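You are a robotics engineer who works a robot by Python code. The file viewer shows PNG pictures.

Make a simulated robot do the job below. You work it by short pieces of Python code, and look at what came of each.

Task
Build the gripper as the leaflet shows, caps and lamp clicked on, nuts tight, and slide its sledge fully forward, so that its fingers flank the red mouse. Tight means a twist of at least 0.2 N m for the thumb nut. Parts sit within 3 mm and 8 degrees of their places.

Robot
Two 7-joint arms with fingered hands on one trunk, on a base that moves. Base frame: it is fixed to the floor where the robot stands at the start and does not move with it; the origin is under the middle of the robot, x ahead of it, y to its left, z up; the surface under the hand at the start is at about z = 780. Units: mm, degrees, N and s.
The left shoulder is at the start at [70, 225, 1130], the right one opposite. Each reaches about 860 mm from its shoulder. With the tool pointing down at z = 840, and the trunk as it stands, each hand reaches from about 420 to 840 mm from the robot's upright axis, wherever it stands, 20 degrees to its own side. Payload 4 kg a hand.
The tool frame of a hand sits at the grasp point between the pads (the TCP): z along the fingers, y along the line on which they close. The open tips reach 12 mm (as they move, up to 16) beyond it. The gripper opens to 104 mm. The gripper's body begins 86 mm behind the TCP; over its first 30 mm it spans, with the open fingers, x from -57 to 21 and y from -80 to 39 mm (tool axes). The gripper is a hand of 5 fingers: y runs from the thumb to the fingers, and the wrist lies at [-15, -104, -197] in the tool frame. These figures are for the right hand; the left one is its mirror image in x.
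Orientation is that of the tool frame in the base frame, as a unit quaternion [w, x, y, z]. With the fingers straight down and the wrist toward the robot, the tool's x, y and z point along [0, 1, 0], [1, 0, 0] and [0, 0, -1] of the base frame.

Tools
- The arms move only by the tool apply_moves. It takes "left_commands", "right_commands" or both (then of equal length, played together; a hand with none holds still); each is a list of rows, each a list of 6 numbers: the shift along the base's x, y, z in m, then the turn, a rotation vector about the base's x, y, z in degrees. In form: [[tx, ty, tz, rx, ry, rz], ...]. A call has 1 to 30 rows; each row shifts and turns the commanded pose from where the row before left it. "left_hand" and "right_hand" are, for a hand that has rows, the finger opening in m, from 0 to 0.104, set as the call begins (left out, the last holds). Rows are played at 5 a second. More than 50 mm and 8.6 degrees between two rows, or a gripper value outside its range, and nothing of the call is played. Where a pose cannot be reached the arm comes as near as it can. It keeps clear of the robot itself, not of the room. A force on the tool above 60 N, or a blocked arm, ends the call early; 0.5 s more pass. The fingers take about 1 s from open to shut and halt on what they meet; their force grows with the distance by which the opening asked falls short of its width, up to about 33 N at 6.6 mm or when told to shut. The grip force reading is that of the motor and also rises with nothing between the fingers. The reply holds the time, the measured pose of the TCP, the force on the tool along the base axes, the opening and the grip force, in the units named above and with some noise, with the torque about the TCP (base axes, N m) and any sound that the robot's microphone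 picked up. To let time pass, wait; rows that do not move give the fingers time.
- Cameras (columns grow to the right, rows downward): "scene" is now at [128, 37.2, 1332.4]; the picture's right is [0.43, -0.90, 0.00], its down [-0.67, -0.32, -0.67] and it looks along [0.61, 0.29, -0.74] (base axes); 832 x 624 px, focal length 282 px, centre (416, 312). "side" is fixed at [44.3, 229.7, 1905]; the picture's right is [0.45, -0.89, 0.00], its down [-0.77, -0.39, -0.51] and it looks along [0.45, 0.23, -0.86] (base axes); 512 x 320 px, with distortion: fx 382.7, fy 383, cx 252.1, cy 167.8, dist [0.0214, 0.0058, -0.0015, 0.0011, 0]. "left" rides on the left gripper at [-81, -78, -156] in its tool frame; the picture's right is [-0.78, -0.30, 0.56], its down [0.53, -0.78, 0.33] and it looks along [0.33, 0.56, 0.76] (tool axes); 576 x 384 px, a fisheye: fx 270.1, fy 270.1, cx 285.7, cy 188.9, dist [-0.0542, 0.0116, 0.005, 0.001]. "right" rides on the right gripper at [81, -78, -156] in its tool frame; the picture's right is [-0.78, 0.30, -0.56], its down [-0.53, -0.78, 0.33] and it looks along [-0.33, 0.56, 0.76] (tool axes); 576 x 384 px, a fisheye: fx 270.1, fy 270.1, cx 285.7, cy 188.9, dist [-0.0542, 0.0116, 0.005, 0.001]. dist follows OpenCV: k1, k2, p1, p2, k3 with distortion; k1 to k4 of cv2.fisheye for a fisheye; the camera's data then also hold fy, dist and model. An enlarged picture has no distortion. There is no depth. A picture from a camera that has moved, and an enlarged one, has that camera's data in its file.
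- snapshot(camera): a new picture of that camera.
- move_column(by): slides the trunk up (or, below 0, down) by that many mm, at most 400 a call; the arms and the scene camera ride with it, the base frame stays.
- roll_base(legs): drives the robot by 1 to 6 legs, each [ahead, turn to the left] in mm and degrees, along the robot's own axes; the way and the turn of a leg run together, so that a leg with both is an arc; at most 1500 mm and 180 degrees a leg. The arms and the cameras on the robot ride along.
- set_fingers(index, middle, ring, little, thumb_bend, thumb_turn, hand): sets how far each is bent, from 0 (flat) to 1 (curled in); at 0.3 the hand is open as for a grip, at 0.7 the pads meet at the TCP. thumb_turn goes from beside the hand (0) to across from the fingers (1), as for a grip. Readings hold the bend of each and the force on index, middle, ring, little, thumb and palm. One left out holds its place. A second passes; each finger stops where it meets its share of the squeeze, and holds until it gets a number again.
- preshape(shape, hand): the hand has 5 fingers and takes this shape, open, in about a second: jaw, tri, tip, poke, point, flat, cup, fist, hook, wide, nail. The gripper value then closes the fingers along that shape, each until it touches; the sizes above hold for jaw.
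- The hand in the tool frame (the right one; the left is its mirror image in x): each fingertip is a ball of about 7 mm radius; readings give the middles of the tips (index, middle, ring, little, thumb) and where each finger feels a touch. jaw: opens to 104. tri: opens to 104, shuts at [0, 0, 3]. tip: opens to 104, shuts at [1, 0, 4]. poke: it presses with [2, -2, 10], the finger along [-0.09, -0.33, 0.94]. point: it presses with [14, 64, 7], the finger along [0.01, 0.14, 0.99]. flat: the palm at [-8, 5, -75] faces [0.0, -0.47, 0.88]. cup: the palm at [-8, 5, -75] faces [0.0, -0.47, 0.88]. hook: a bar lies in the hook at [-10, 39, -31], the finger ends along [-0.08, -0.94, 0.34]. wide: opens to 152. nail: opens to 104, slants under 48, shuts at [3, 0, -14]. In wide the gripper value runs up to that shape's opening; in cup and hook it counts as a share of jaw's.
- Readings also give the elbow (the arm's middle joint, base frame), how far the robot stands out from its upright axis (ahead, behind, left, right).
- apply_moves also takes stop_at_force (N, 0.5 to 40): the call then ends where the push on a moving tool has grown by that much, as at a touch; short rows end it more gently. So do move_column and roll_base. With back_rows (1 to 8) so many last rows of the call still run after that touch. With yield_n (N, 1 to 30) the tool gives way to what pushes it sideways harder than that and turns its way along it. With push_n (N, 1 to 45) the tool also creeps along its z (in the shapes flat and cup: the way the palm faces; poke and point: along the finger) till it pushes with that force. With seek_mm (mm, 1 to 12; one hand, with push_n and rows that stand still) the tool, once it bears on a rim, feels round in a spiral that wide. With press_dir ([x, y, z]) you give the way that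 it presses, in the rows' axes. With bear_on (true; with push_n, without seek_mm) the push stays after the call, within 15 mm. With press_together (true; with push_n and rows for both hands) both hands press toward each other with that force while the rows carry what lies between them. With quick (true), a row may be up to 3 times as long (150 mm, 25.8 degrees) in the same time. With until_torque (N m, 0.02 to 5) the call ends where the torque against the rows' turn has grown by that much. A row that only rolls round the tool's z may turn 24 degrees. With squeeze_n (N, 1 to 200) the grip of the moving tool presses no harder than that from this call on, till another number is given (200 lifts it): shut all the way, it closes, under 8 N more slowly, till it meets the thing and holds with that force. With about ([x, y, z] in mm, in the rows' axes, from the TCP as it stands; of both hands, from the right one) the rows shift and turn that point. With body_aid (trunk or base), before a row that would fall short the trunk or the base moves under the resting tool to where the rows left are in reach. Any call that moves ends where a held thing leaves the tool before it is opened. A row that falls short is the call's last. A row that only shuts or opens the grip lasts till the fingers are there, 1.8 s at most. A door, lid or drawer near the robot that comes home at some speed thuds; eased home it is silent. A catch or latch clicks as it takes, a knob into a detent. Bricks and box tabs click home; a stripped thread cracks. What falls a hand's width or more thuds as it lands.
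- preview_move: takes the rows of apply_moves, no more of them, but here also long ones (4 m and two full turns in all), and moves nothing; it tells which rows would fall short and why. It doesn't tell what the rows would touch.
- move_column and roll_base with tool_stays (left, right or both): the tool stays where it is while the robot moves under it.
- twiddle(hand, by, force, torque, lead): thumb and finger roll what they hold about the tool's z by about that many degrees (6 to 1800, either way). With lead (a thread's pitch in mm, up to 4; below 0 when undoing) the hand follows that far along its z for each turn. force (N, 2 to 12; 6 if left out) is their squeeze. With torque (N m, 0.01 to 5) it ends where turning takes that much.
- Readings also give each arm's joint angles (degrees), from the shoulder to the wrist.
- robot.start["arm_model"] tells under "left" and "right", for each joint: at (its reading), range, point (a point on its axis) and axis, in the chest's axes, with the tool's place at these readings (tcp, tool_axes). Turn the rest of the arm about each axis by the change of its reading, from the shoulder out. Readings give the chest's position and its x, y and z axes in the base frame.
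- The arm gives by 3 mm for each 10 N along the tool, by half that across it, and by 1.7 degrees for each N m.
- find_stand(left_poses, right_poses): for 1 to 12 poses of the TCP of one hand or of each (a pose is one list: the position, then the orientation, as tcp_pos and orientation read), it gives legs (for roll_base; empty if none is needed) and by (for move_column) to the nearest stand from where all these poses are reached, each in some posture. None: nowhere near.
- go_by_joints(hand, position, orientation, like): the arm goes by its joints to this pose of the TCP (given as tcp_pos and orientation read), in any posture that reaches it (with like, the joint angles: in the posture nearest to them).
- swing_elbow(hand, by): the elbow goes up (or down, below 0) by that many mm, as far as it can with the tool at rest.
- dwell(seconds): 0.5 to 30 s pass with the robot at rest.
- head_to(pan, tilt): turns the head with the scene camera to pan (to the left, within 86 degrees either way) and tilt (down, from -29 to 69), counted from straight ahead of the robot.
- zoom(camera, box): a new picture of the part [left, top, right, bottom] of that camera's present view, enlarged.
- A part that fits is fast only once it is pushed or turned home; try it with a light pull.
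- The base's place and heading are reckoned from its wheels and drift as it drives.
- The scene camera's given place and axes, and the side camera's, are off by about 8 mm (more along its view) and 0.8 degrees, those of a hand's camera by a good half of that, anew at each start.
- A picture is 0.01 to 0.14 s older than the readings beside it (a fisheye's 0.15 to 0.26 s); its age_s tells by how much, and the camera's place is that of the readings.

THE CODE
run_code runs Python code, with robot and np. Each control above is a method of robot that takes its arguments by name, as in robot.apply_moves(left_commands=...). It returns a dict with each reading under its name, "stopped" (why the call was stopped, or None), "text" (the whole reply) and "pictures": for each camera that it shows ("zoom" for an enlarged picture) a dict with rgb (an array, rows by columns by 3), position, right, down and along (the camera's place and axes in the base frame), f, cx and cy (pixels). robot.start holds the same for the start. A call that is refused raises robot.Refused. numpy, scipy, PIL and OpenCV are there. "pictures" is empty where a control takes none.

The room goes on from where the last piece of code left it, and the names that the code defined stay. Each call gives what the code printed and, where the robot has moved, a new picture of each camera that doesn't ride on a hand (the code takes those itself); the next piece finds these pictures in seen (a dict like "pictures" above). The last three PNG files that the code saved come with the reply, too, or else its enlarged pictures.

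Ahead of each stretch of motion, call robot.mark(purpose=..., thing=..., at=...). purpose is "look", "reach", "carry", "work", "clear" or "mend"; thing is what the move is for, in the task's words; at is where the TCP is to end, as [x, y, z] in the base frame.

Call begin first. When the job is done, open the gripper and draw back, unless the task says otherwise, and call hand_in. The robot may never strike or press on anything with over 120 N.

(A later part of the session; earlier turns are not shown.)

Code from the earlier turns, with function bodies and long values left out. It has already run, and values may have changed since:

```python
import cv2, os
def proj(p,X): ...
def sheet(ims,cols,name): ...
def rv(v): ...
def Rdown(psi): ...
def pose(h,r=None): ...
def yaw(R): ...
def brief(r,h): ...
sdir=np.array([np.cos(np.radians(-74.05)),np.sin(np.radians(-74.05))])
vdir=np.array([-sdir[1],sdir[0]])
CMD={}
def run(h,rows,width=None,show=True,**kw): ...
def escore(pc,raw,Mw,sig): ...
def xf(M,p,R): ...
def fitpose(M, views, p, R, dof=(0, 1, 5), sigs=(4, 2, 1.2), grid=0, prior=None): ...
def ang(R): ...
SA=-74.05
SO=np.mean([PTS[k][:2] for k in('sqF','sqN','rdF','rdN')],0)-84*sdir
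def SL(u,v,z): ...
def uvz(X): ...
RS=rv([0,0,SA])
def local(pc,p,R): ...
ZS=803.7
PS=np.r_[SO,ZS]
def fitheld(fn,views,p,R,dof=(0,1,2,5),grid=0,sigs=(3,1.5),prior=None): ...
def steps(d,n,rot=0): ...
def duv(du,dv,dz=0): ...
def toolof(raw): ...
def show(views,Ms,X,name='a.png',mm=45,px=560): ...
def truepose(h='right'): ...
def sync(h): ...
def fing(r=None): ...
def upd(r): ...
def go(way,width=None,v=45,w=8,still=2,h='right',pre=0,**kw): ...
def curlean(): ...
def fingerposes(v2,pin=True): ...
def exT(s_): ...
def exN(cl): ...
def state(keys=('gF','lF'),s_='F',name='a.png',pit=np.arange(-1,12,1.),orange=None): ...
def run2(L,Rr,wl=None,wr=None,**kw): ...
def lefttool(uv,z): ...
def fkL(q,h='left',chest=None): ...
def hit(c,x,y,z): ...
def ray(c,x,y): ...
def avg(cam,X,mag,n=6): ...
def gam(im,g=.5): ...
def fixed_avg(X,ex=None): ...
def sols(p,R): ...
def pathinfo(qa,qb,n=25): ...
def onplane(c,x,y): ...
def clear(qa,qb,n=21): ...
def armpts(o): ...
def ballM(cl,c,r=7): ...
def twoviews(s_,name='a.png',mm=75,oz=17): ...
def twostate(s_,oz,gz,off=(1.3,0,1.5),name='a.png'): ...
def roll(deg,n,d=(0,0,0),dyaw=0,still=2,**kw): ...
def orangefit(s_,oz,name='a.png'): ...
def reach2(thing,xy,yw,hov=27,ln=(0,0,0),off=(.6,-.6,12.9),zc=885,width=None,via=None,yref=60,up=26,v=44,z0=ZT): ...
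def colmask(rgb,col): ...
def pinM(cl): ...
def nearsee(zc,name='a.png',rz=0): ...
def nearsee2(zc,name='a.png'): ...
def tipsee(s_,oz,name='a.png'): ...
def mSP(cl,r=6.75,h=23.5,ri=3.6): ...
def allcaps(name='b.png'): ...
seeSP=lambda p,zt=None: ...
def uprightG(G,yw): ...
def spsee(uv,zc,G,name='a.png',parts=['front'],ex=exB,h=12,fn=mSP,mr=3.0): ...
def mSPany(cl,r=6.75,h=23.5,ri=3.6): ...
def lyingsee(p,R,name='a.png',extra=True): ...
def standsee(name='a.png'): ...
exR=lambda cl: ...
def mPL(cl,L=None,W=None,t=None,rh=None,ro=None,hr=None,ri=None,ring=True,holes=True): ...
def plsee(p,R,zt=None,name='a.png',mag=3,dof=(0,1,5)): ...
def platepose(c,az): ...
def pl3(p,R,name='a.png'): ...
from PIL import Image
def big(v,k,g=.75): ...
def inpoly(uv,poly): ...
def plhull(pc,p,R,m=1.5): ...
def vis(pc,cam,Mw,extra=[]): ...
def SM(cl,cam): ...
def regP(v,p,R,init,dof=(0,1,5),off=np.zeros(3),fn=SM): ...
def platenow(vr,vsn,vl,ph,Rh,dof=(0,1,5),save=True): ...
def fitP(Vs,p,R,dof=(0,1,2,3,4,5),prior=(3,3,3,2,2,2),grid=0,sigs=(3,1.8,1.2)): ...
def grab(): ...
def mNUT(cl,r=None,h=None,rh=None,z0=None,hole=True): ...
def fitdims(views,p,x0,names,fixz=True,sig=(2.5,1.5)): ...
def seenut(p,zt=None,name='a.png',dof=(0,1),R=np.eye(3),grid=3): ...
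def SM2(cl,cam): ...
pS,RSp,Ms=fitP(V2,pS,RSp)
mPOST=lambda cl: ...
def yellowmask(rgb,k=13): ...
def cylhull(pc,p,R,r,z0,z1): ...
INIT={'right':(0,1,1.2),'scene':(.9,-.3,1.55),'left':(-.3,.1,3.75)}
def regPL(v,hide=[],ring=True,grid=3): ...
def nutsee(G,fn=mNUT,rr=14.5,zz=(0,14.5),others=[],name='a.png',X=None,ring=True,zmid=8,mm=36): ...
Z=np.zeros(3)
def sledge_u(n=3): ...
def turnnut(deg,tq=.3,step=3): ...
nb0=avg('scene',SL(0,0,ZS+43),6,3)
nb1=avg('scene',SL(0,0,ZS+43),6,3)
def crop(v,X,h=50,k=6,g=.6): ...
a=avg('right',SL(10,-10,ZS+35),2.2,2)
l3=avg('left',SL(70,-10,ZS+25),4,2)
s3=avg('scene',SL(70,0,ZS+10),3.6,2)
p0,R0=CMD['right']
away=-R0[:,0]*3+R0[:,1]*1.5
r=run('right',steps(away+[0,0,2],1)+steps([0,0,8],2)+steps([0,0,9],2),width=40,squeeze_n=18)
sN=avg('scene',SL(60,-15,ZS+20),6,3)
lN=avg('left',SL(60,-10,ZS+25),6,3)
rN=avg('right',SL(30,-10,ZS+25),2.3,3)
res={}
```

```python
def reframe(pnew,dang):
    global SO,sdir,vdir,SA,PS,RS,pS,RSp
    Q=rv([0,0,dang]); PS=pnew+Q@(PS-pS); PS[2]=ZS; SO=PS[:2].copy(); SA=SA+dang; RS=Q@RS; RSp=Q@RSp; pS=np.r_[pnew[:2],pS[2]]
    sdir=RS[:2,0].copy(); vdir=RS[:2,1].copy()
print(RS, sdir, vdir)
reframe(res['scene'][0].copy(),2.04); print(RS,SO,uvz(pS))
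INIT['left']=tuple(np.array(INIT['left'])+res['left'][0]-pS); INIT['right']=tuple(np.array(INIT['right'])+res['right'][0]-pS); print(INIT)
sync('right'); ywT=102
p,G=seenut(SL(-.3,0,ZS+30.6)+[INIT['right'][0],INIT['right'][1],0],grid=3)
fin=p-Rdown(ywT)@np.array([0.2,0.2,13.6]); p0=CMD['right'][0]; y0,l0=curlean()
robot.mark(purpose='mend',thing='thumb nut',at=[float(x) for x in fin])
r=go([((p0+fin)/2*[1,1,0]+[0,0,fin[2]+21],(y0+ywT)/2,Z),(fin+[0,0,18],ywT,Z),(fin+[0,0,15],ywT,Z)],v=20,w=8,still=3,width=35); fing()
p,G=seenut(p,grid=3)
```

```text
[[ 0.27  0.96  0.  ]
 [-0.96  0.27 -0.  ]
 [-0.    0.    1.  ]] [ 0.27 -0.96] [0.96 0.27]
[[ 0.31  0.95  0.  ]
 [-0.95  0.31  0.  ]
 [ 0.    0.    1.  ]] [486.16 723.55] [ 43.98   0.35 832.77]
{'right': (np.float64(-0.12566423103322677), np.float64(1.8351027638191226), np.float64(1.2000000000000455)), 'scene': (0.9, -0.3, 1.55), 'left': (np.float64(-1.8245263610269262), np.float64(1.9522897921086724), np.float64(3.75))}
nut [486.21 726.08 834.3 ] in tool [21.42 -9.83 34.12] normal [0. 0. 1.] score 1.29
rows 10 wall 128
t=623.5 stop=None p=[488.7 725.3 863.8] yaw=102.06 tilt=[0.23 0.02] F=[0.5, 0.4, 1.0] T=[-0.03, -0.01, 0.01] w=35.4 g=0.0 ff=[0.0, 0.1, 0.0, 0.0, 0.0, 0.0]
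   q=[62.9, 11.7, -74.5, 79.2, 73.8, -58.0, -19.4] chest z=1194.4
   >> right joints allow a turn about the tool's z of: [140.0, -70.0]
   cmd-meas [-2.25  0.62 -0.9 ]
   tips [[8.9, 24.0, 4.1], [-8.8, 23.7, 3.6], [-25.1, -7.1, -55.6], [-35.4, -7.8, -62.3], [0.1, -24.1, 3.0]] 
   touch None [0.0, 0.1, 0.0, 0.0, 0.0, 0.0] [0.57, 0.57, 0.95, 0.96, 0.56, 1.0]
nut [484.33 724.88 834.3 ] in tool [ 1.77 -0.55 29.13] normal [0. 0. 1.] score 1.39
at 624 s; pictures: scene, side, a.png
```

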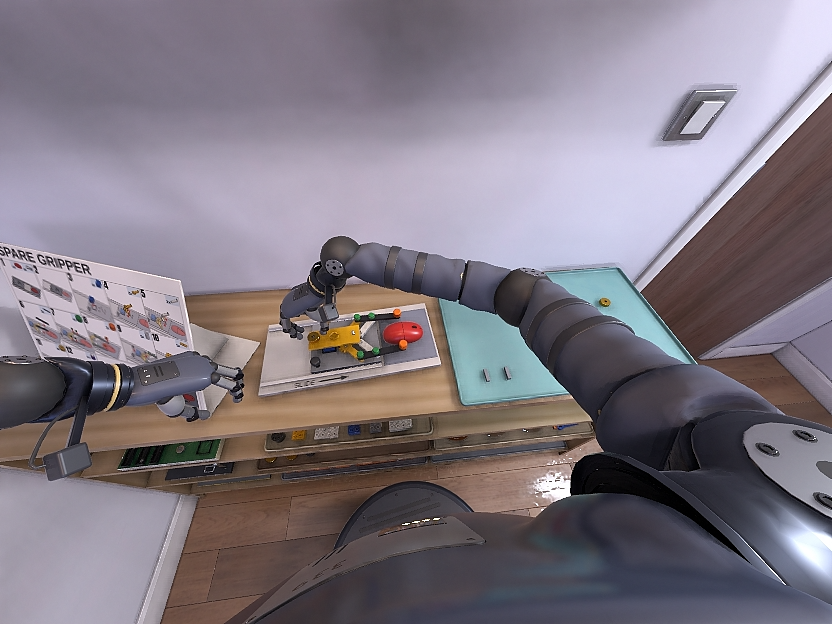

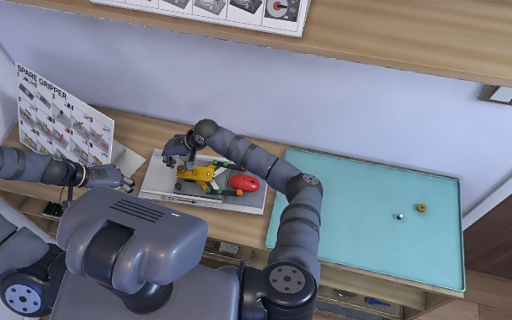

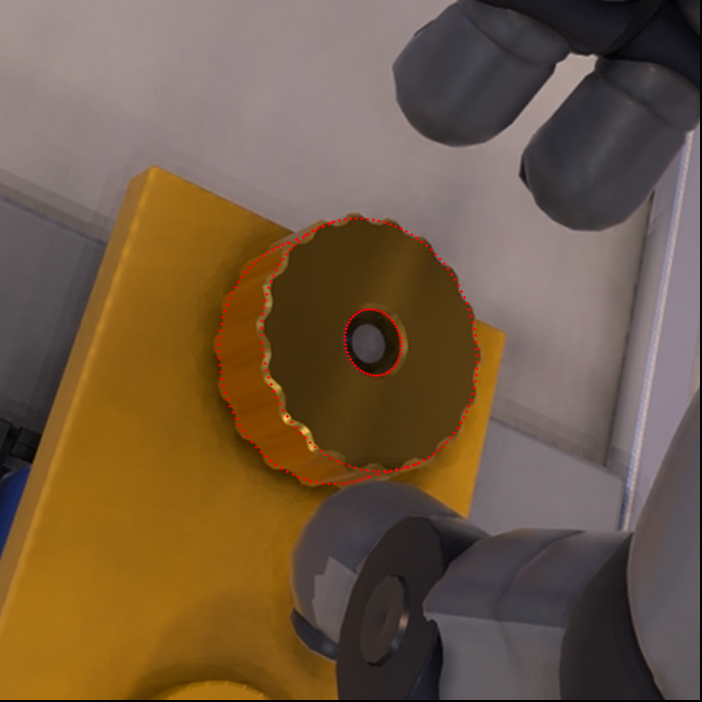

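```python
def seenutz(p,name='a.png'):
    # nut in the tool frame, depth from its apparent size and the plate
    a=avg('right',np.array(p)+[0,0,9],4,3); tq,tR=toolof(a[1])
    p,R,Ms=fitheld(mNUT,[a],p,np.eye(3),dof=(0,1),grid=3,sigs=(3,2,1.4)); G=(tR.T@(p-tq),tR.T@R); print('in tool',G[0]); show([a],Ms,p+[0,0,9],mm=36,px=700,name=name); return p,G
R=CMD['right'][1]; want=np.array([-.3,.2,13.4]); d=R@((G[0]-want)*[.75,.75,1]); print(d)
r=run('right',steps([d[0],d[1],-4],2)+steps([0,0,d[2]+4],4)+[[0]*6],stop_at_force=2); fing()
p,G=seenutz(p)
```

```text
[ -1.4   -0.87 -15.73]
t=625.1 stop=None p=[487.3 724.3 846.9] yaw=102.06 tilt=[0.23 0.02] F=[0.4, -0.7, -0.9] T=[0.02, 0.02, 0.03] w=35.4 g=0.1 ff=[0.1, 0.0, 0.0, 0.0, 0.0, 0.0]
   q=[61.4, 11.4, -75.0, 78.2, 73.0, -56.6, -20.3] chest z=1194.4
   >> right joints allow a turn about the tool's z of: [120.0, -70.0]
   cmd-meas [-2.25  0.75  0.27]
   tips [[8.9, 24.0, 4.1], [-8.8, 23.7, 3.6], [-25.1, -7.1, -55.6], [-35.4, -7.8, -62.3], [0.1, -24.1, 3.0]] 
   touch None [0.1, 0.0, 0.0, 0.0, 0.0, 0.0] [0.57, 0.57, 0.95, 0.96, 0.56, 1.0]
in tool [ 0.86 -1.73 12.24]
at 625 s; pictures: scene, side, a.png
```

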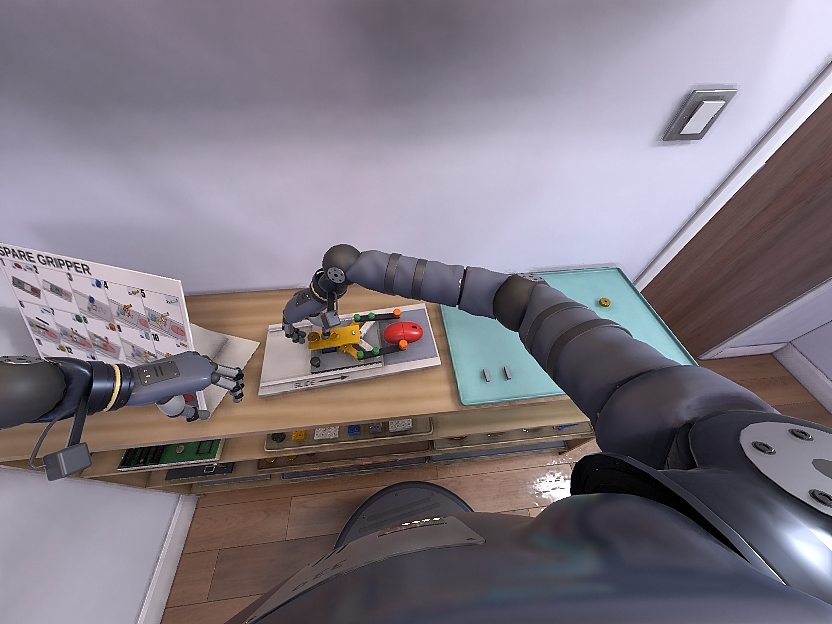

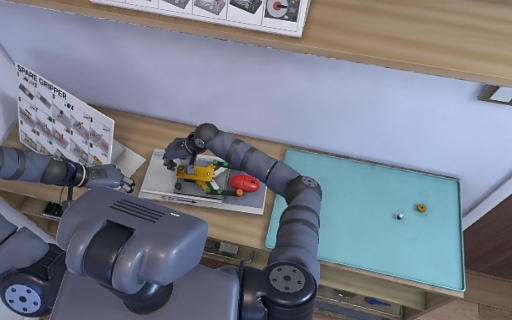

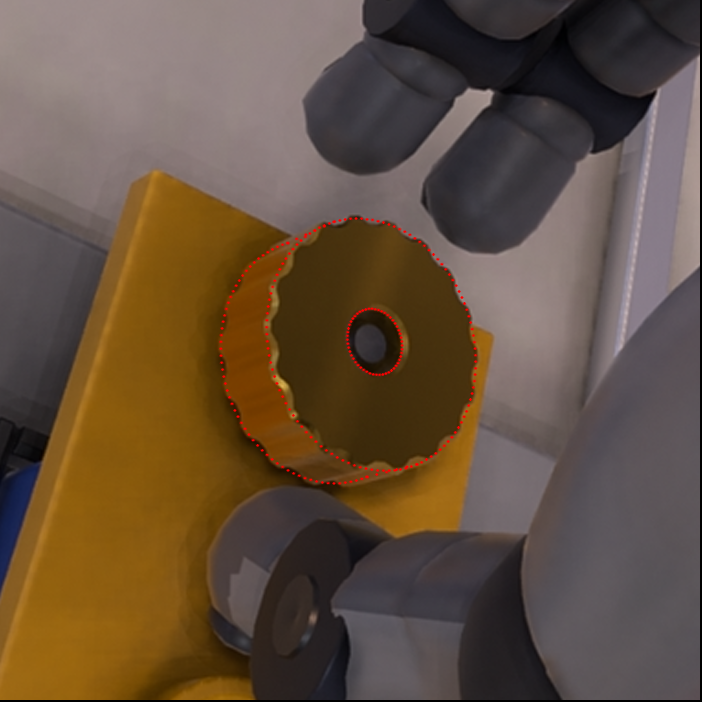

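```python
def rd(r,tag=''):
    tR=pose('right',r)[1]; F=tR.T@np.array(r.get('right_mean force',r['right_contact_force'])); t=r['right_fingertips']
    print(tag,f"yaw {yaw(tR):.1f} Tz {r['right_ft_torque'][2]:.2f} Ftool {np.round(F,1)} idx {t[0]} mid {t[1]} th {t[4]} ff {r['right_finger forces'][:2]+r['right_finger forces'][4:5]} w {r['right_gripper_width']} {r['stopped'] or ''}",[l for l in r['text'].split('\n') if 'heard' in l]); return F,t
robot.mark(purpose='work',thing='thumb nut',at=[float(x) for x in truepose()[0]])
r=run('right',steps(R@np.array([.6,-.9,0]),1)+[[0]*6]*6,width=0,squeeze_n=18,show=False); F,t=rd(r,'closed'); x0=t[4][0]
n0=avg('scene',SL(0,0,ZS+43),6,3)
for k in range(6):
    r=run('right',[[0,0,0,0,0,-4.]]+[[0]*6]*2,show=False); F,t=rd(r,k)
    if r['stopped'] or r['right_ft_torque'][2]>.27 or abs(F[0])>6 or abs(t[4][0]-x0)>5: break
n1=avg('scene',SL(0,0,ZS+43),6,3); sheet([crop(v,SL(0,0,ZS+43),70,6) for v in(n0,n1)],2,'a.png')
```

```text
closed yaw 101.9 Tz -0.01 Ftool [-0.2  0.3 -0.2] idx [8.0, 15.7, 4.5] mid [-8.5, 15.9, 3.8] th [0.3, -18.2, 3.0] ff [6.3, 7.4, 11.9] w 19.2  []
0 yaw 98.1 Tz 0.06 Ftool [ 1.  0. -0.] idx [8.9, 14.2, 3.9] mid [-8.5, 15.9, 3.8] th [-0.7, -18.3, 2.3] ff [6.9, 7.7, 14.8] w 18.0  []
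1 yaw 94.2 Tz 0.07 Ftool [ 1.4  1.5 -0.1] idx [10.1, 15.8, 3.3] mid [-9.6, 17.5, 4.0] th [-1.6, -18.4, 3.1] ff [8.9, 9.8, 15.9] w 18.9  []
2 yaw 90.6 Tz 0.13 Ftool [ 2.6 -0.   0. ] idx [10.1, 15.8, 3.3] mid [-8.8, 15.6, 3.9] th [-1.6, -18.4, 3.1] ff [9.0, 8.1, 16.3] w 18.6  []
3 yaw 86.2 Tz 0.19 Ftool [2.4 1.6 0.3] idx [10.1, 15.8, 3.3] mid [-8.8, 15.6, 3.9] th [-1.4, -17.8, 2.6] ff [9.4, 8.3, 15.8] w 18.6  []
4 yaw 82.1 Tz 0.18 Ftool [ 2.2  1.7 -0.2] idx [10.1, 15.8, 3.3] mid [-8.7, 17.1, 3.7] th [-1.6, -16.5, 3.7] ff [9.3, 9.3, 15.5] w 18.7  []
5 yaw 78.3 Tz 0.17 Ftool [ 1.6  1.5 -0.3] idx [10.1, 15.8, 3.3] mid [-8.7, 17.1, 3.7] th [-1.6, -16.5, 3.7] ff [9.5, 9.0, 15.6] w 18.7  []
at 632 s; pictures: scene, side, a.png
```

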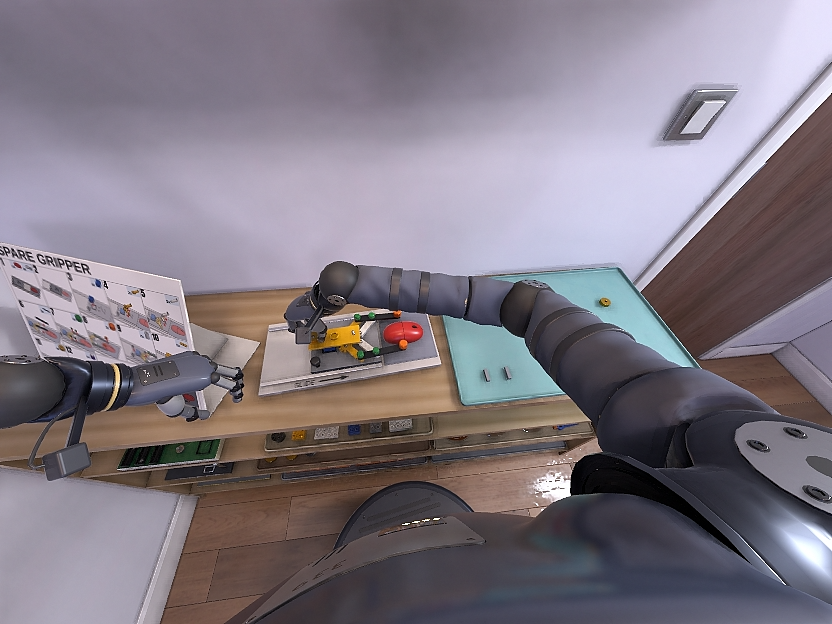

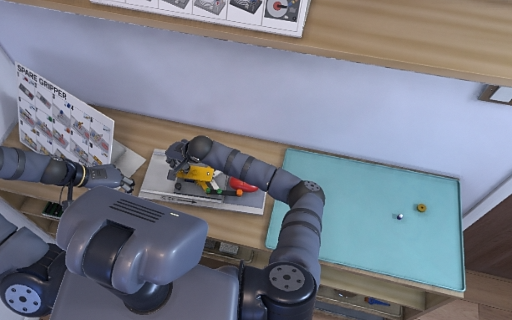

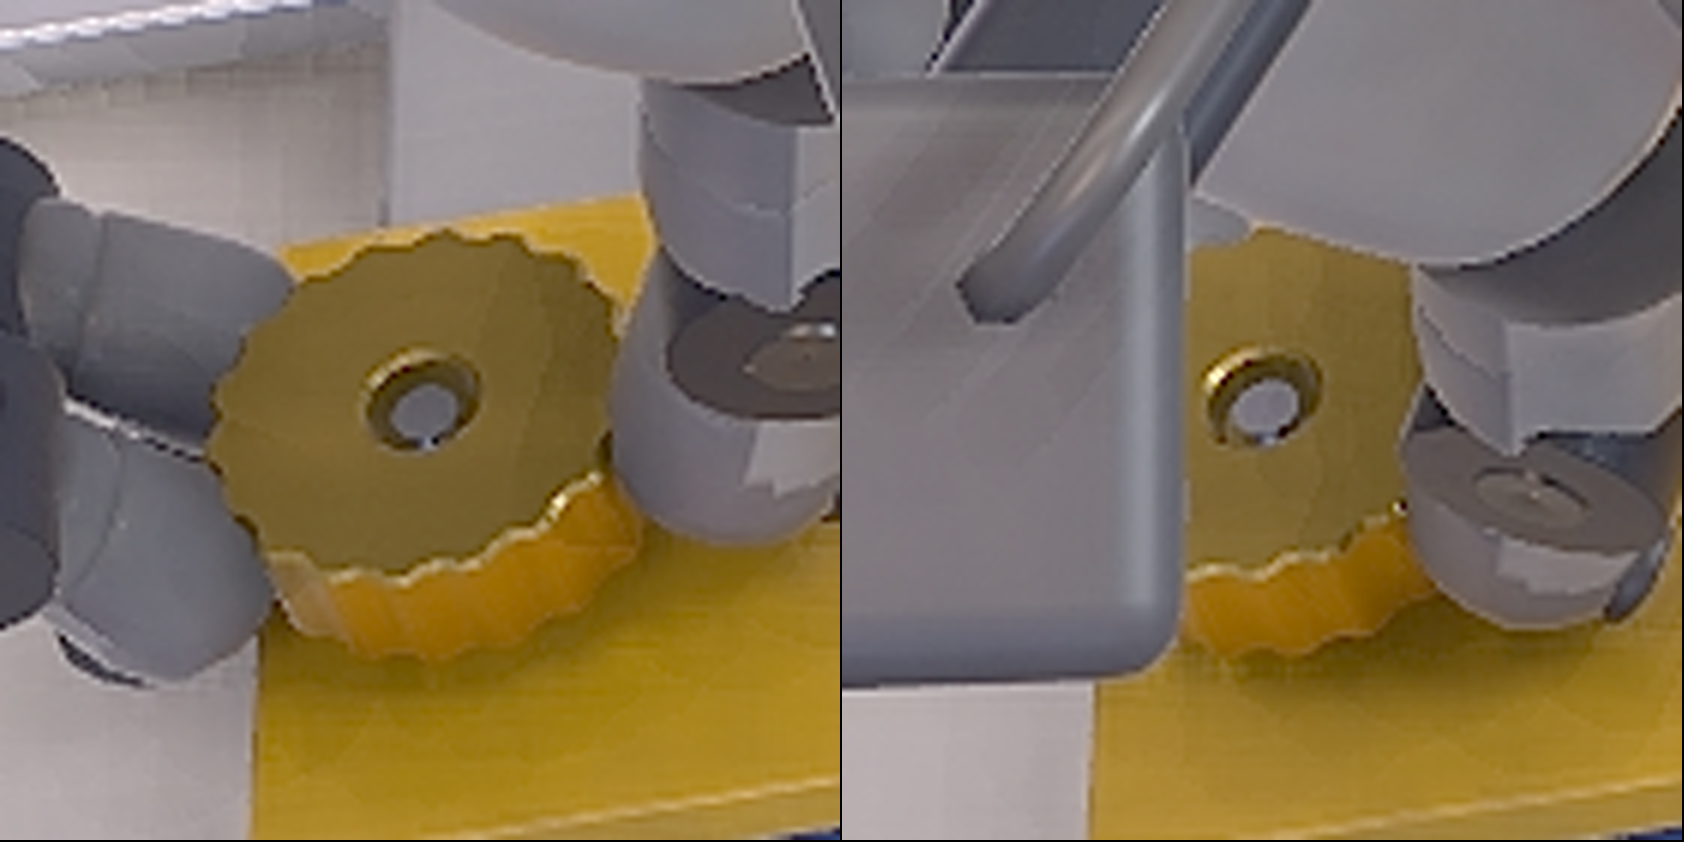

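```python
def rimprofile(v,p,z=13.5,rad=np.arange(11.2,14.6,.1),n=720):
    t=np.arange(n)*2*np.pi/n; P=np.stack([p[0]+np.outer(np.cos(t),rad),p[1]+np.outer(np.sin(t),rad),np.full((n,len(rad)),p[2]+z)],-1).reshape(-1,3)
    uv=proj(v[0],P).astype(np.float32).reshape(n,len(rad),2); return cv2.remap(v[1]['rgb'],uv[...,0],uv[...,1],cv2.INTER_CUBIC).astype(float)
def nutphase(v,p,arcs,N=18):
    p,R,Ms=fitheld(mNUT,[v],p,np.eye(3),dof=(0,1),grid=2.5,sigs=(2.2,1.4)); I=rimprofile(v,p); n=len(I); t=np.arange(n)*360/n
    g=np.linalg.norm(np.gradient(cv2.GaussianBlur(I,(0,0),1),axis=1),axis=2)**2; rad=np.arange(11.2,14.6,.1); rr=(g*rad).sum(1)/g.sum(1)
    k=np.zeros(n,bool)
    for a,b in arcs: k|=((t-a)%360)<(b-a)
    y=rr-cv2.GaussianBlur(rr[:,None],(0,0),25,borderType=cv2.BORDER_REFLECT)[:,0]; c=(y*np.exp(1j*N*np.radians(t)))[k].mean()
    return np.degrees(np.angle(c))/N,abs(c)*2,I,y
PN=SL(-.3,0,ZS+29.3)
nl=avg('left',PN+[0,0,13],6,3); nr=avg('right',PN+[0,0,13],5,2)
out=[]
for v in(n0,n1,nl,nr):
    ph,amp,I,y=nutphase(v,PN+np.array(INIT[v[1]['cam']]),[(0,360)]); sp=np.abs(np.fft.rfft(y)); print(v[1]['cam'],ph,amp,np.argsort(-sp)[:4])
    out.append(cv2.resize(gam(np.clip(I,0,255).astype(np.uint8),.6).transpose(1,0,2)[::-1],(1800,170),interpolation=cv2.INTER_CUBIC))
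sheet(out,1,'a.png'); sheet([crop(nl,PN+[0,0,13],90,4),crop(nr,PN+[0,0,13],180,2)],2,'b.png')
```

```text
scene -6.151025974252203 0.27603425541224 [18 17 15  7]
scene -8.31989028487769 0.058272596242972347 [ 7 14 11 15]
left -0.8640100121728486 0.2271312531438889 [18 11 10  9]
right -0.9961915392581271 0.28174961893019784 [18  7 13 16]
at 632 s; pictures: a.png, b.png
```

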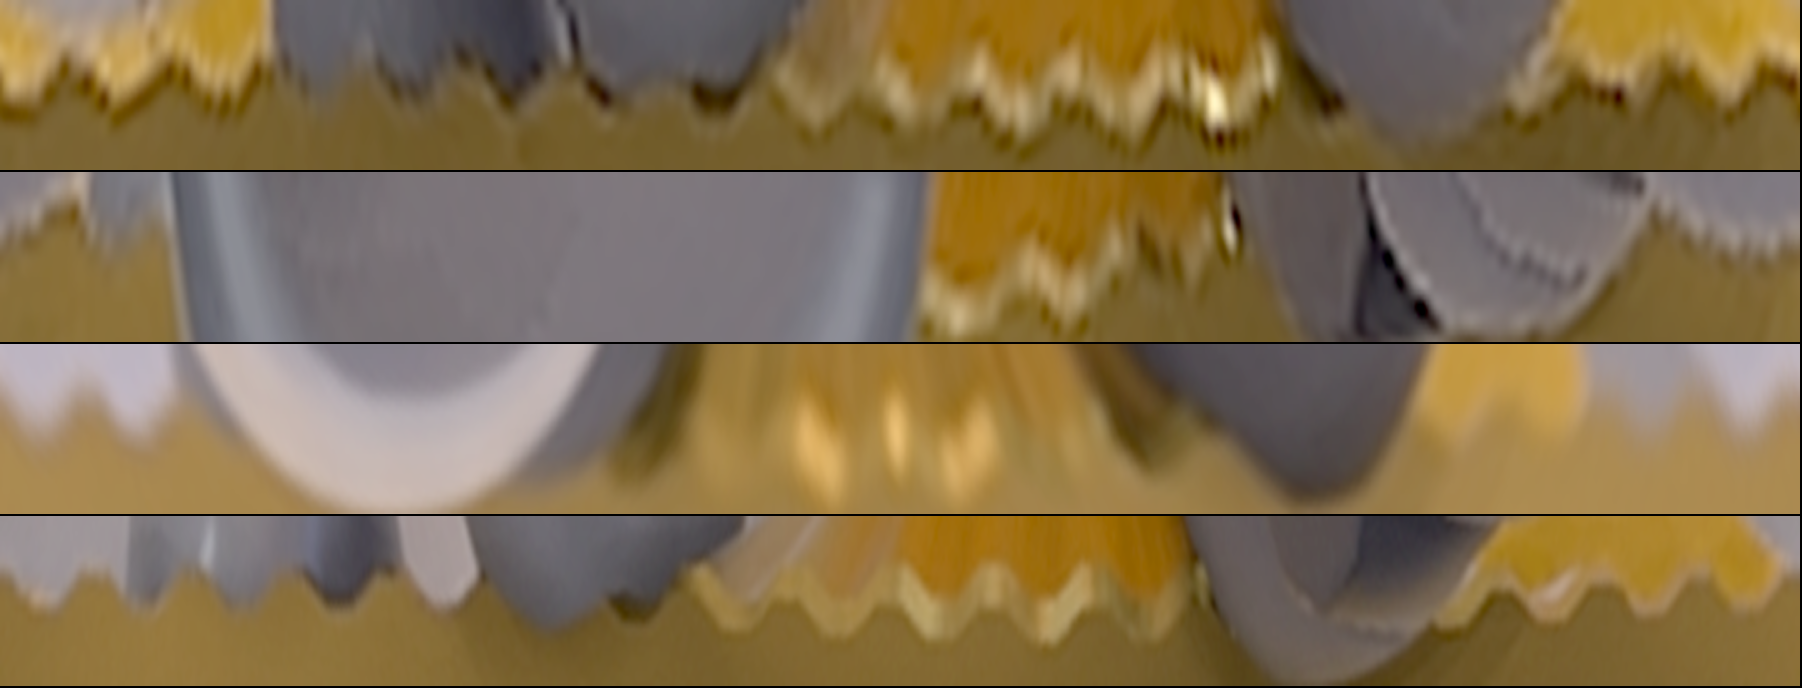

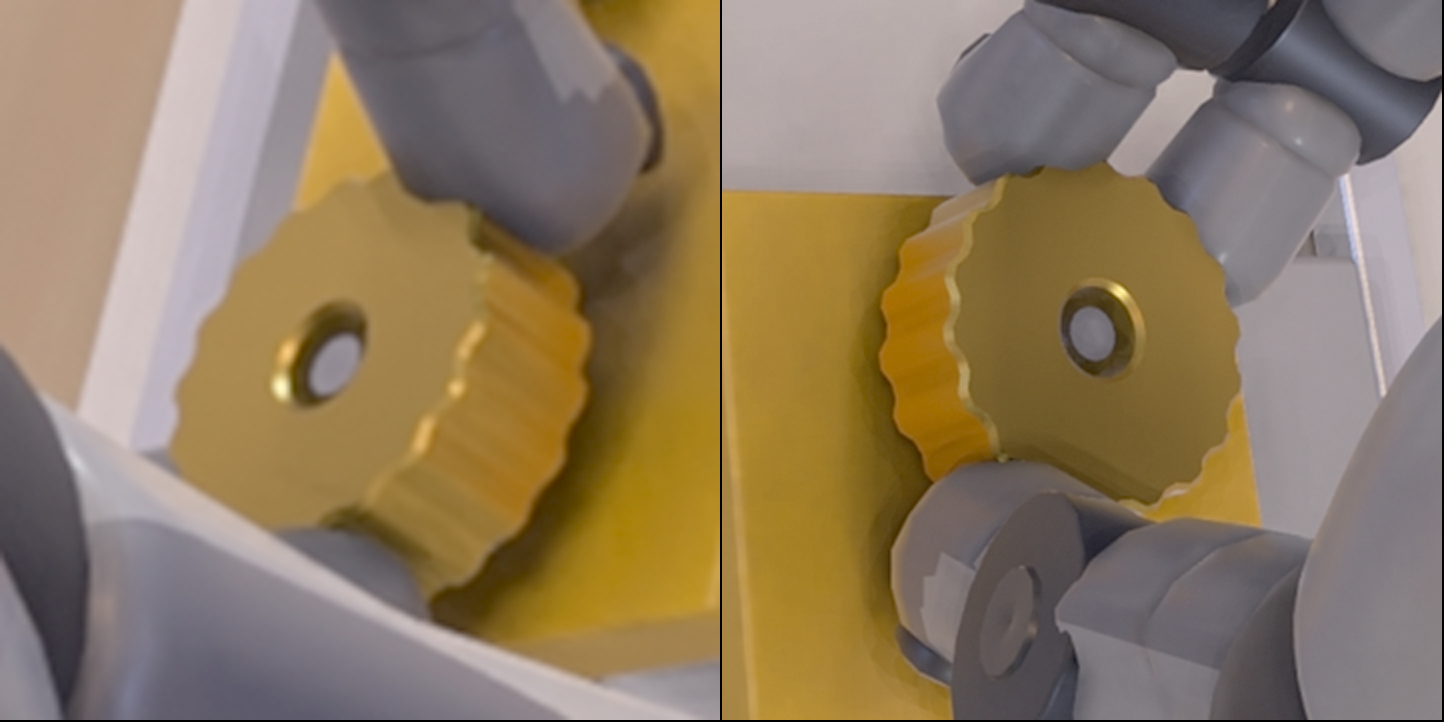

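```python
def phase_now(u=0):
    P=SL(u-.3,0,ZS+29.3); v=avg('right',P+[0,0,13],5,1); ph,amp,_,_=nutphase(v,P+np.array(INIT['right']),[(0,360)]); return round(ph,1),round(amp,2)
LOG=[]
for k in range(7):
    r=run('right',[[0,0,0,0,0,-3.]]*2+[[0]*6]*2,show=False); F,t=rd(r,k); ph=phase_now(); print('     knurl',ph); LOG.append((yaw(pose('right',r)[1]),r['right_ft_torque'][2],ph[0]))
    if r['stopped'] or np.mean([x[1] for x in LOG[-2:]])>.265 or abs(F[0])>6 or abs(t[4][0]-x0)>5: break
```

```text
0 yaw 72.3 Tz 0.17 Ftool [ 1. -0. -0.] idx [10.1, 15.8, 3.3] mid [-8.7, 17.1, 3.7] th [-1.6, -16.5, 3.7] ff [10.6, 8.5, 15.4] w 18.5  []
     knurl (np.float64(-5.4), np.float64(0.29))
1 yaw 66.3 Tz 0.21 Ftool [ 0.5 -0.6  0.4] idx [10.1, 16.0, 2.4] mid [-9.3, 15.9, 3.9] th [-1.6, -16.5, 3.7] ff [10.6, 8.2, 16.9] w 18.4  []
     knurl (np.float64(-9.1), np.float64(0.29))
2 yaw 60.5 Tz 0.22 Ftool [2.8 1.4 0.8] idx [9.8, 16.4, 4.2] mid [-9.3, 15.9, 3.9] th [1.8, -17.5, 2.6] ff [10.6, 9.0, 15.3] w 17.4  []
     knurl (np.float64(9.6), np.float64(0.26))
3 yaw 54.4 Tz 0.14 Ftool [3.3 0.2 0.6] idx [9.0, 15.0, 4.3] mid [-9.3, 15.9, 3.9] th [4.1, -16.7, 2.2] ff [9.7, 10.0, 14.9] w 17.0  []
     knurl (np.float64(6.7), np.float64(0.15))
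4 yaw 48.5 Tz 0.17 Ftool [5.9 0.4 1.5] idx [9.0, 15.0, 4.3] mid [-8.7, 16.8, 4.0] th [0.8, -17.4, 3.3] ff [10.6, 10.7, 16.1] w 17.0  []
     knurl (np.float64(7.1), np.float64(0.21))
5 yaw 42.6 Tz 0.22 Ftool [7.1 0.5 1.6] idx [8.7, 13.7, 3.6] mid [-8.9, 18.3, 5.3] th [-0.6, -17.2, 2.7] ff [11.4, 12.6, 16.9] w 17.3  []
     knurl (np.float64(6.2), np.float64(0.2))
at 638 s; pictures: scene, side, 2839_zoom.png, 2842_zoom.png, 2845_zoom.png
```

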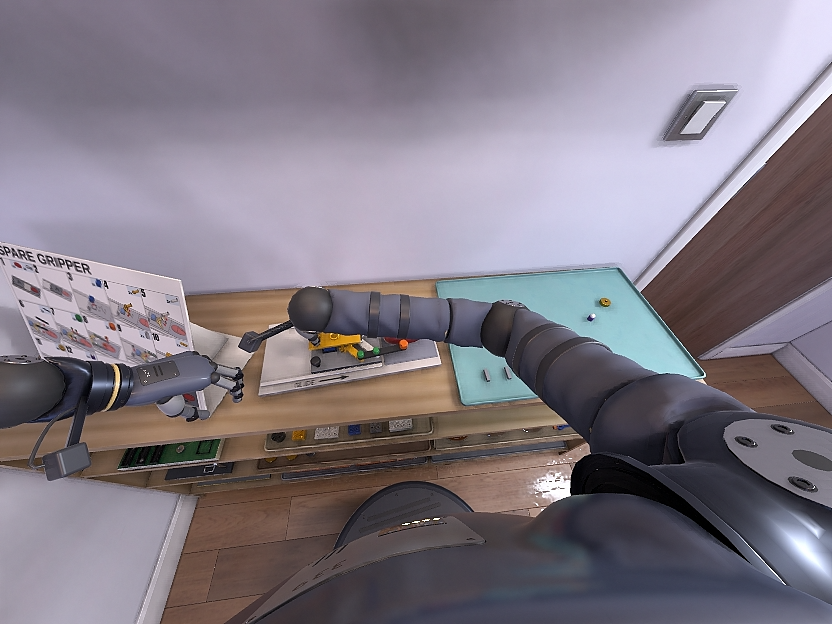

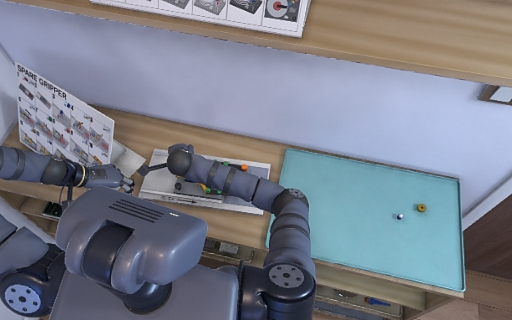

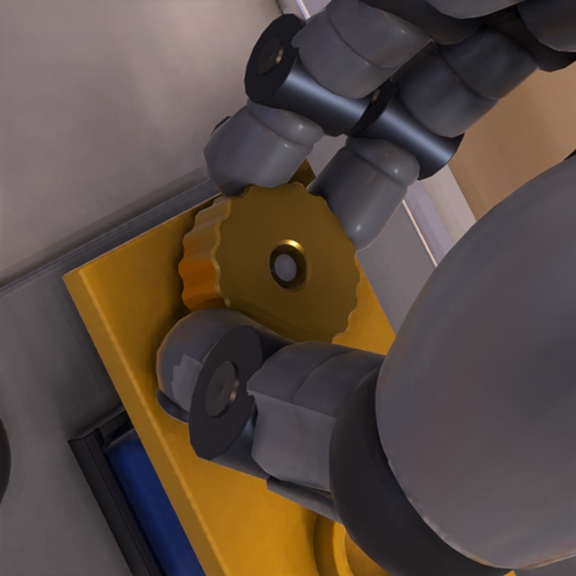

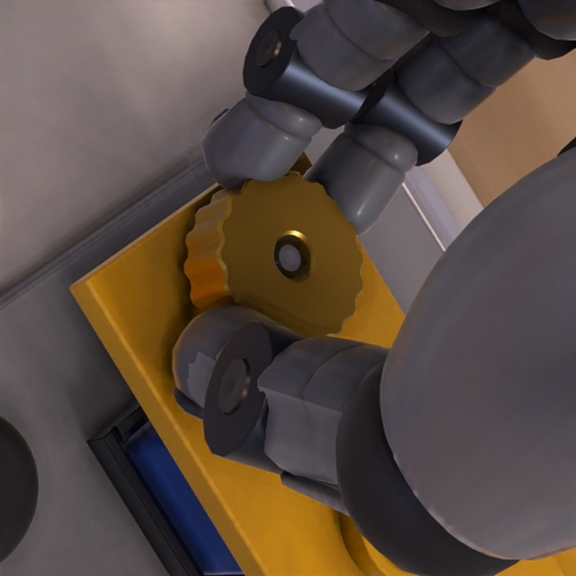

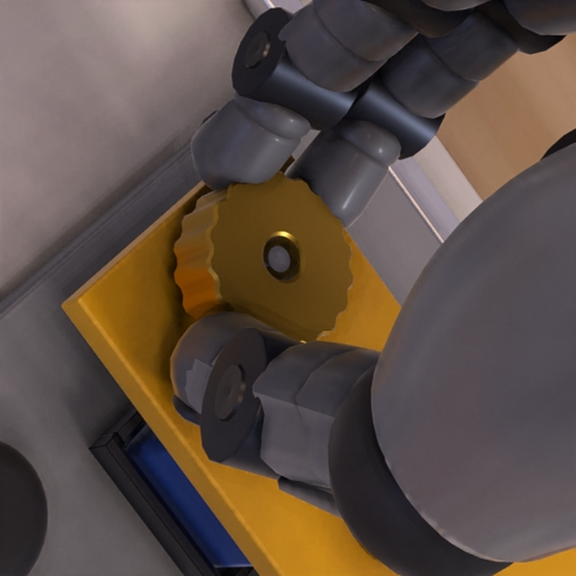

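```python
def tighten(n,sq=None,goal=.27,u=0,step=4.,F=None,x0=0.):
    L=[]
    for k in range(n):
        tR=CMD['right'][1]; d=np.zeros(3) if F is None else tR@np.array([np.clip((F[0]-np.clip(F[0],-1.5,1.5))/4.5,-1.5,1.5),np.clip((F[1]-np.clip(F[1],-1.,2.5))/7,-.6,.6),0])
        kw={} if sq is None or k else dict(width=0,squeeze_n=sq)
        r=run('right',[[*(d/1000),0,0,-step]]+[[0]*6]*2,show=False,**kw); F,t=rd(r,k); ph=phase_now(u); print('     knurl',ph[0],ph[1]); L.append(r['right_ft_torque'][2])
        if r['stopped'] or (len(L)>1 and np.mean(L[-2:])>goal) or abs(F[0])>9 or t[4][0]<-5 or t[0][0]>13 or t[1][0]<-12.5: break
    return r,F,L
r,F,L=tighten(6,sq=24,F=F)
```

```text
0 yaw 38.7 Tz 0.24 Ftool [ 6.5 -0.4  2. ] idx [9.2, 14.3, 3.0] mid [-8.6, 18.5, 4.9] th [-2.5, -17.2, 2.1] ff [15.0, 15.8, 22.3] w 17.1  []
     knurl 5.7 0.19
1 yaw 34.2 Tz 0.09 Ftool [9.4 5.2 2.2] idx [7.2, 9.4, 2.8] mid [-8.8, 15.1, 4.2] th [11.0, 2.6, -4.1] ff [0.0, 11.9, 0.0] w 12.5  []
     knurl 8.8 0.21
at 640 s; pictures: scene, side, 2849_zoom.png, 2852_zoom.png
```

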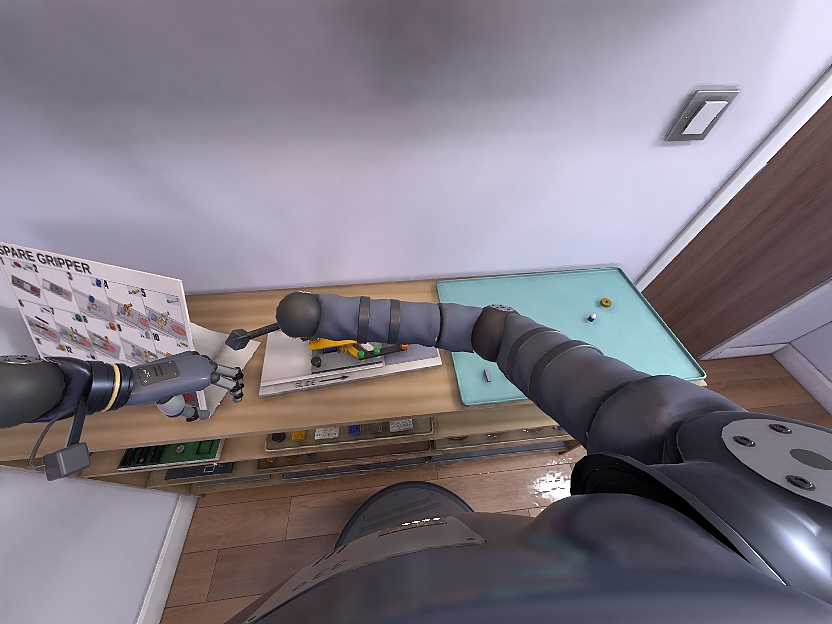

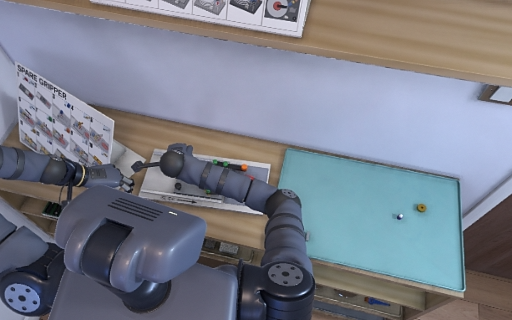

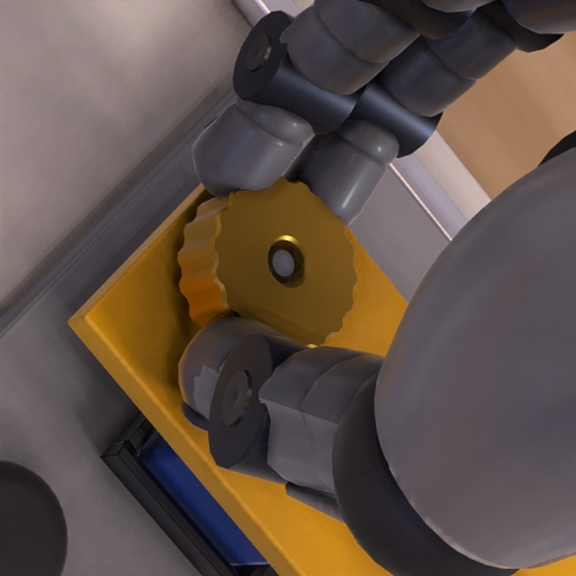

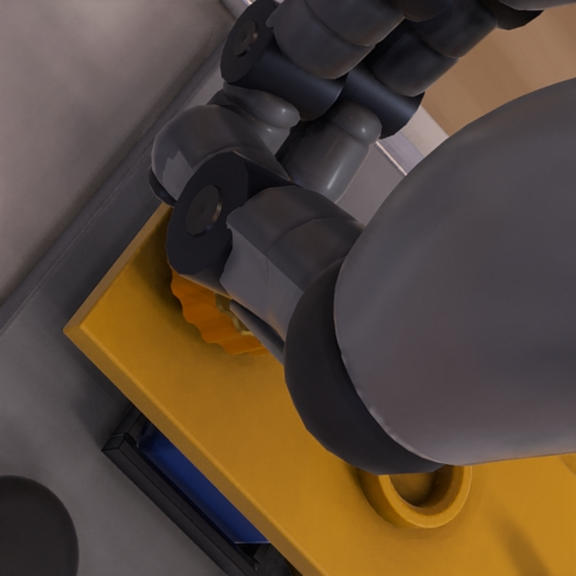

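```python
brief(r,'right'); fing(); tq,tR=truepose(); print('tcp',uvz(tq)-[0,0,ZS],'cmd',uvz(CMD['right'][0])-[0,0,ZS])
l3=avg('left',SL(0,0,ZS+40),6,2); a=avg('right',SL(0,0,ZS+40),3,2); sd=avg('side',SL(0,0,ZS+40),6,2)
sheet([big(l3,1.5),big(a,1.5)],2,'a.png')
```

```text
t=640.0 stop=None p=[484.  731.7 848.9] yaw=34.21 tilt=[ 0.35 -0.32] F=[1.4, 15.9, -0.7] T=[0.04, -0.01, 0.09] w=12.5 g=23.7 ff=[0.0, 11.9, 0.0, 0.0, 0.0, 0.0]
   q=[53.5, 3.7, -74.2, 89.8, 18.9, -83.9, 64.6] chest z=1194.1
   >> right joints allow a turn about the tool's z of: [50.0, -140.0]
   tips [[7.2, 9.4, 2.8], [-8.8, 15.1, 4.2], [-25.7, -4.9, -65.7], [-37.1, -6.9, -70.7], [11.0, 2.6, -4.1]] 
   touch [None, [-8.0, 9.4, 3.0], None, None, None] [0.0, 11.9, 0.0, 0.0, 0.0, 0.0] [0.7, 0.64, 1.0, 1.0, 0.75, 0.97]
tcp [-9.64 -0.01 43.65] cmd [-3.11 -2.17 43.47]
at 640 s; pictures: a.png
```

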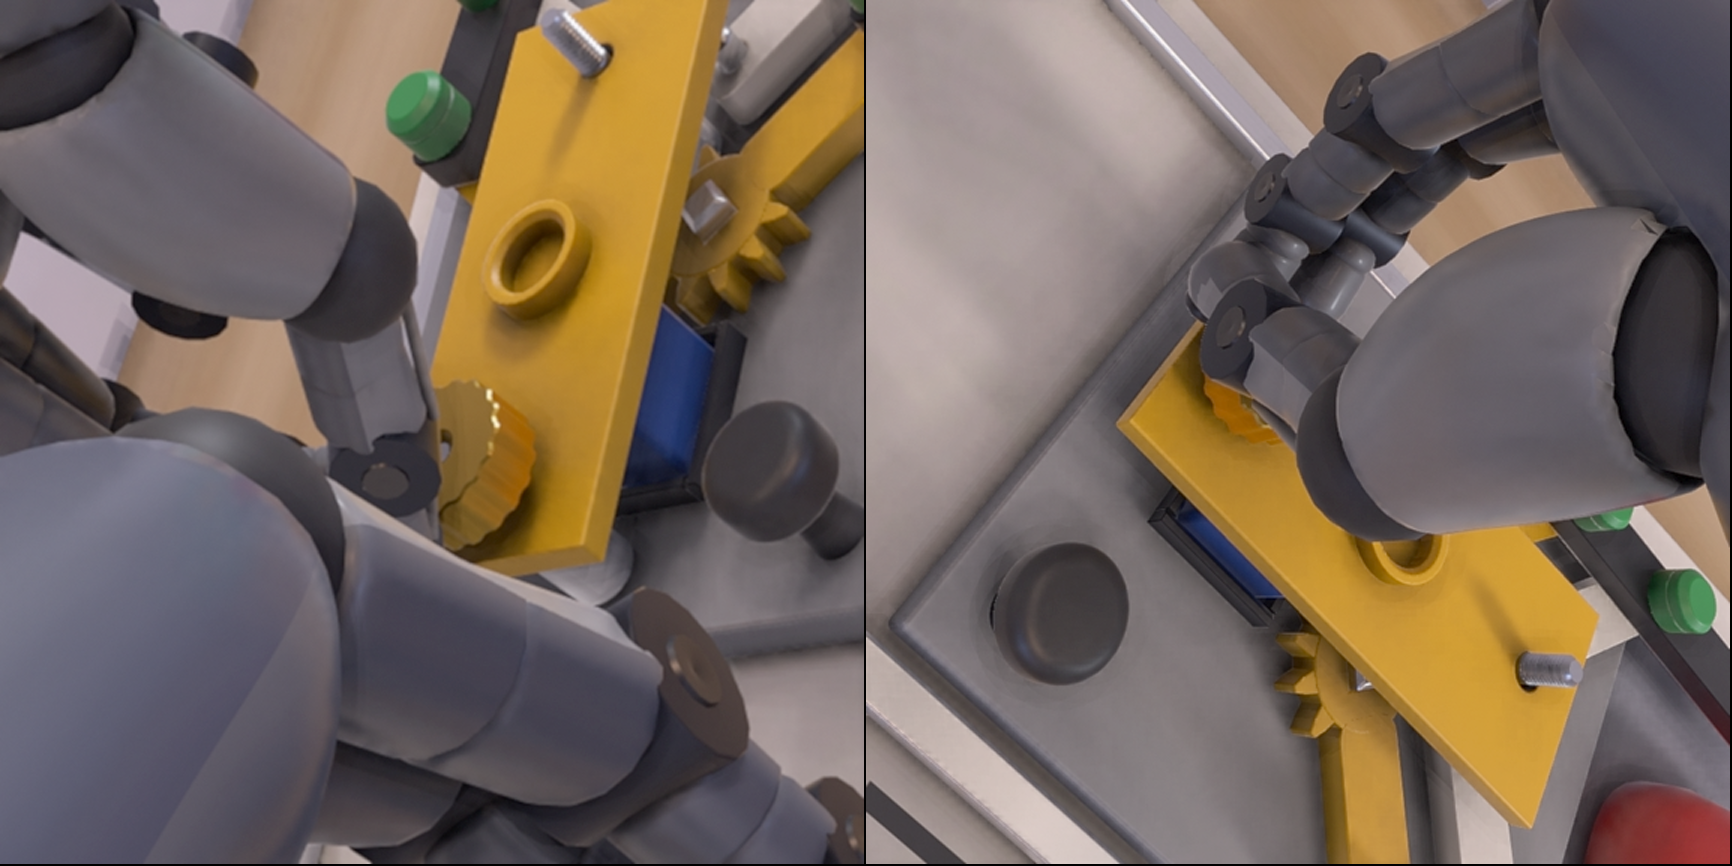

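```python
robot.mark(purpose='mend',thing='thumb nut',at=[float(x) for x in SL(0,0,ZS+44)])
r=run('right',steps([0,2.5,1.5],1)+steps([0,0,18],3),width=0,squeeze_n=2); fing(); sync('right')
sN=avg('scene',SL(60,-15,ZS+20),6,2); 
fin=SL(-.3,0,ZS+30.6)+[-1.7,1.2,0]-Rdown(104)@np.array([0.2,0.2,13.2]); p0=CMD['right'][0]; y0,l0=curlean()
r=go([((p0+fin)/2*[1,1,0]+[0,0,fin[2]+21],(y0+104)/2,Z),(fin+[0,0,18],104,Z),(fin+[0,0,15],104,Z)],v=20,w=8,still=3,width=35,squeeze_n=18); fing()
def remeasure(g=3):
    sN=avg('scene',SL(60,-15,ZS+20),6,3); lN=avg('left',SL(60,-10,ZS+25),6,3); out={}
    for v in(sN,lN):
        cam=v[1]['cam']; M=mPL(local(v[0],pS,RSp)); M=M[~((np.abs(M[:,0])>28)&(np.abs(M[:,1])<20))]; M=M[M[:,0]<25]
        p,R=fitpose(M,[v],pS+INIT[cam],RSp,dof=(0,1),grid=g,sigs=(2.5,)); p,R=fitpose(M,[v],p,R,dof=(0,1,5),sigs=(2,1.2)); out[cam]=(p-INIT[cam],R,xf(M,p,R)); print(cam,uvz(p-INIT[cam])-uvz(pS),round(ang(R)-ang(RSp),2))
    show([sN,lN],[out[c][2] for c in('scene','left')],out['scene'][0]+duv(20,0,0),mm=100,px=900,name='b.png'); return out
res=remeasure(4)
p,G=seenut(SL(-.3,0,ZS+30.6)+(res['scene'][0]-pS)+[-1.7,1.2,0],grid=4)
```

```text
t=641.3 stop=stopped in row 4 (right hand): the held thing left the tool; the commanded pose is now the measured one p=[487.7 727.5 862.5] yaw=33.79 tilt=[ 0.04 -0.41] F=[0.3, 0.8, -0.2] T=[-0.01, 0.01, 0.02] w=10.3 g=3.2 ff=[0.0, 0.0, 0.1, 0.1, 0.0, 0.1]
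   q=[54.3, 3.6, -73.1, 90.7, 19.6, -86.0, 64.0] chest z=1194.5
   >> right joints allow a turn about the tool's z of: [70.0, -140.0]
   >> stopped in row 4 (right hand): the held thing left the tool; the commanded pose is now the measured one
   cmd-meas [-0.92 -0.02 -0.72]
   tips [[7.8, 10.8, 3.7], [-8.7, 8.8, 3.5], [-25.0, -6.3, -62.4], [-36.0, -7.2, -68.4], [0.3, -9.3, 0.0]] 
   touch None [0.0, 0.0, 0.1, 0.1, 0.0, 0.1] [0.68, 0.7, 1.0, 1.0, 0.66, 1.0]
rows 13 wall 148
t=645.3 stop=None p=[485.7 723.3 862.7] yaw=103.90 tilt=[ 0.14 -0.21] F=[0.8, -0.2, -0.3] T=[-0.02, -0.01, -0.01] w=34.9 g=0.2 ff=[0.0, 0.0, 0.0, 0.0, 0.0, 0.0]
   q=[61.9, 11.4, -73.3, 79.3, 73.6, -59.4, -21.7] chest z=1194.5
   >> right joints allow a turn about the tool's z of: [140.0, -70.0]
   cmd-meas [-1.09  1.59 -0.2 ]
   tips [[8.9, 24.8, 3.8], [-8.9, 25.8, 4.3], [-24.7, -6.9, -55.9], [-37.9, -8.9, -60.4], [0.3, -25.8, 2.7]] 
   touch None [0.0, 0.0, 0.0, 0.0, 0.0, 0.0] [0.56, 0.57, 0.95, 0.96, 0.57, 1.0]
scene [-0.22 -0.35  0.  ] -0.36
left [1.18 0.1  0.  ] -0.15
nut [485.74 725.65 834.3 ] in tool [-1.22  0.81 27.95] normal [0. 0. 1.] score 1.38
at 645 s; pictures: scene, side, b.png, a.png
```

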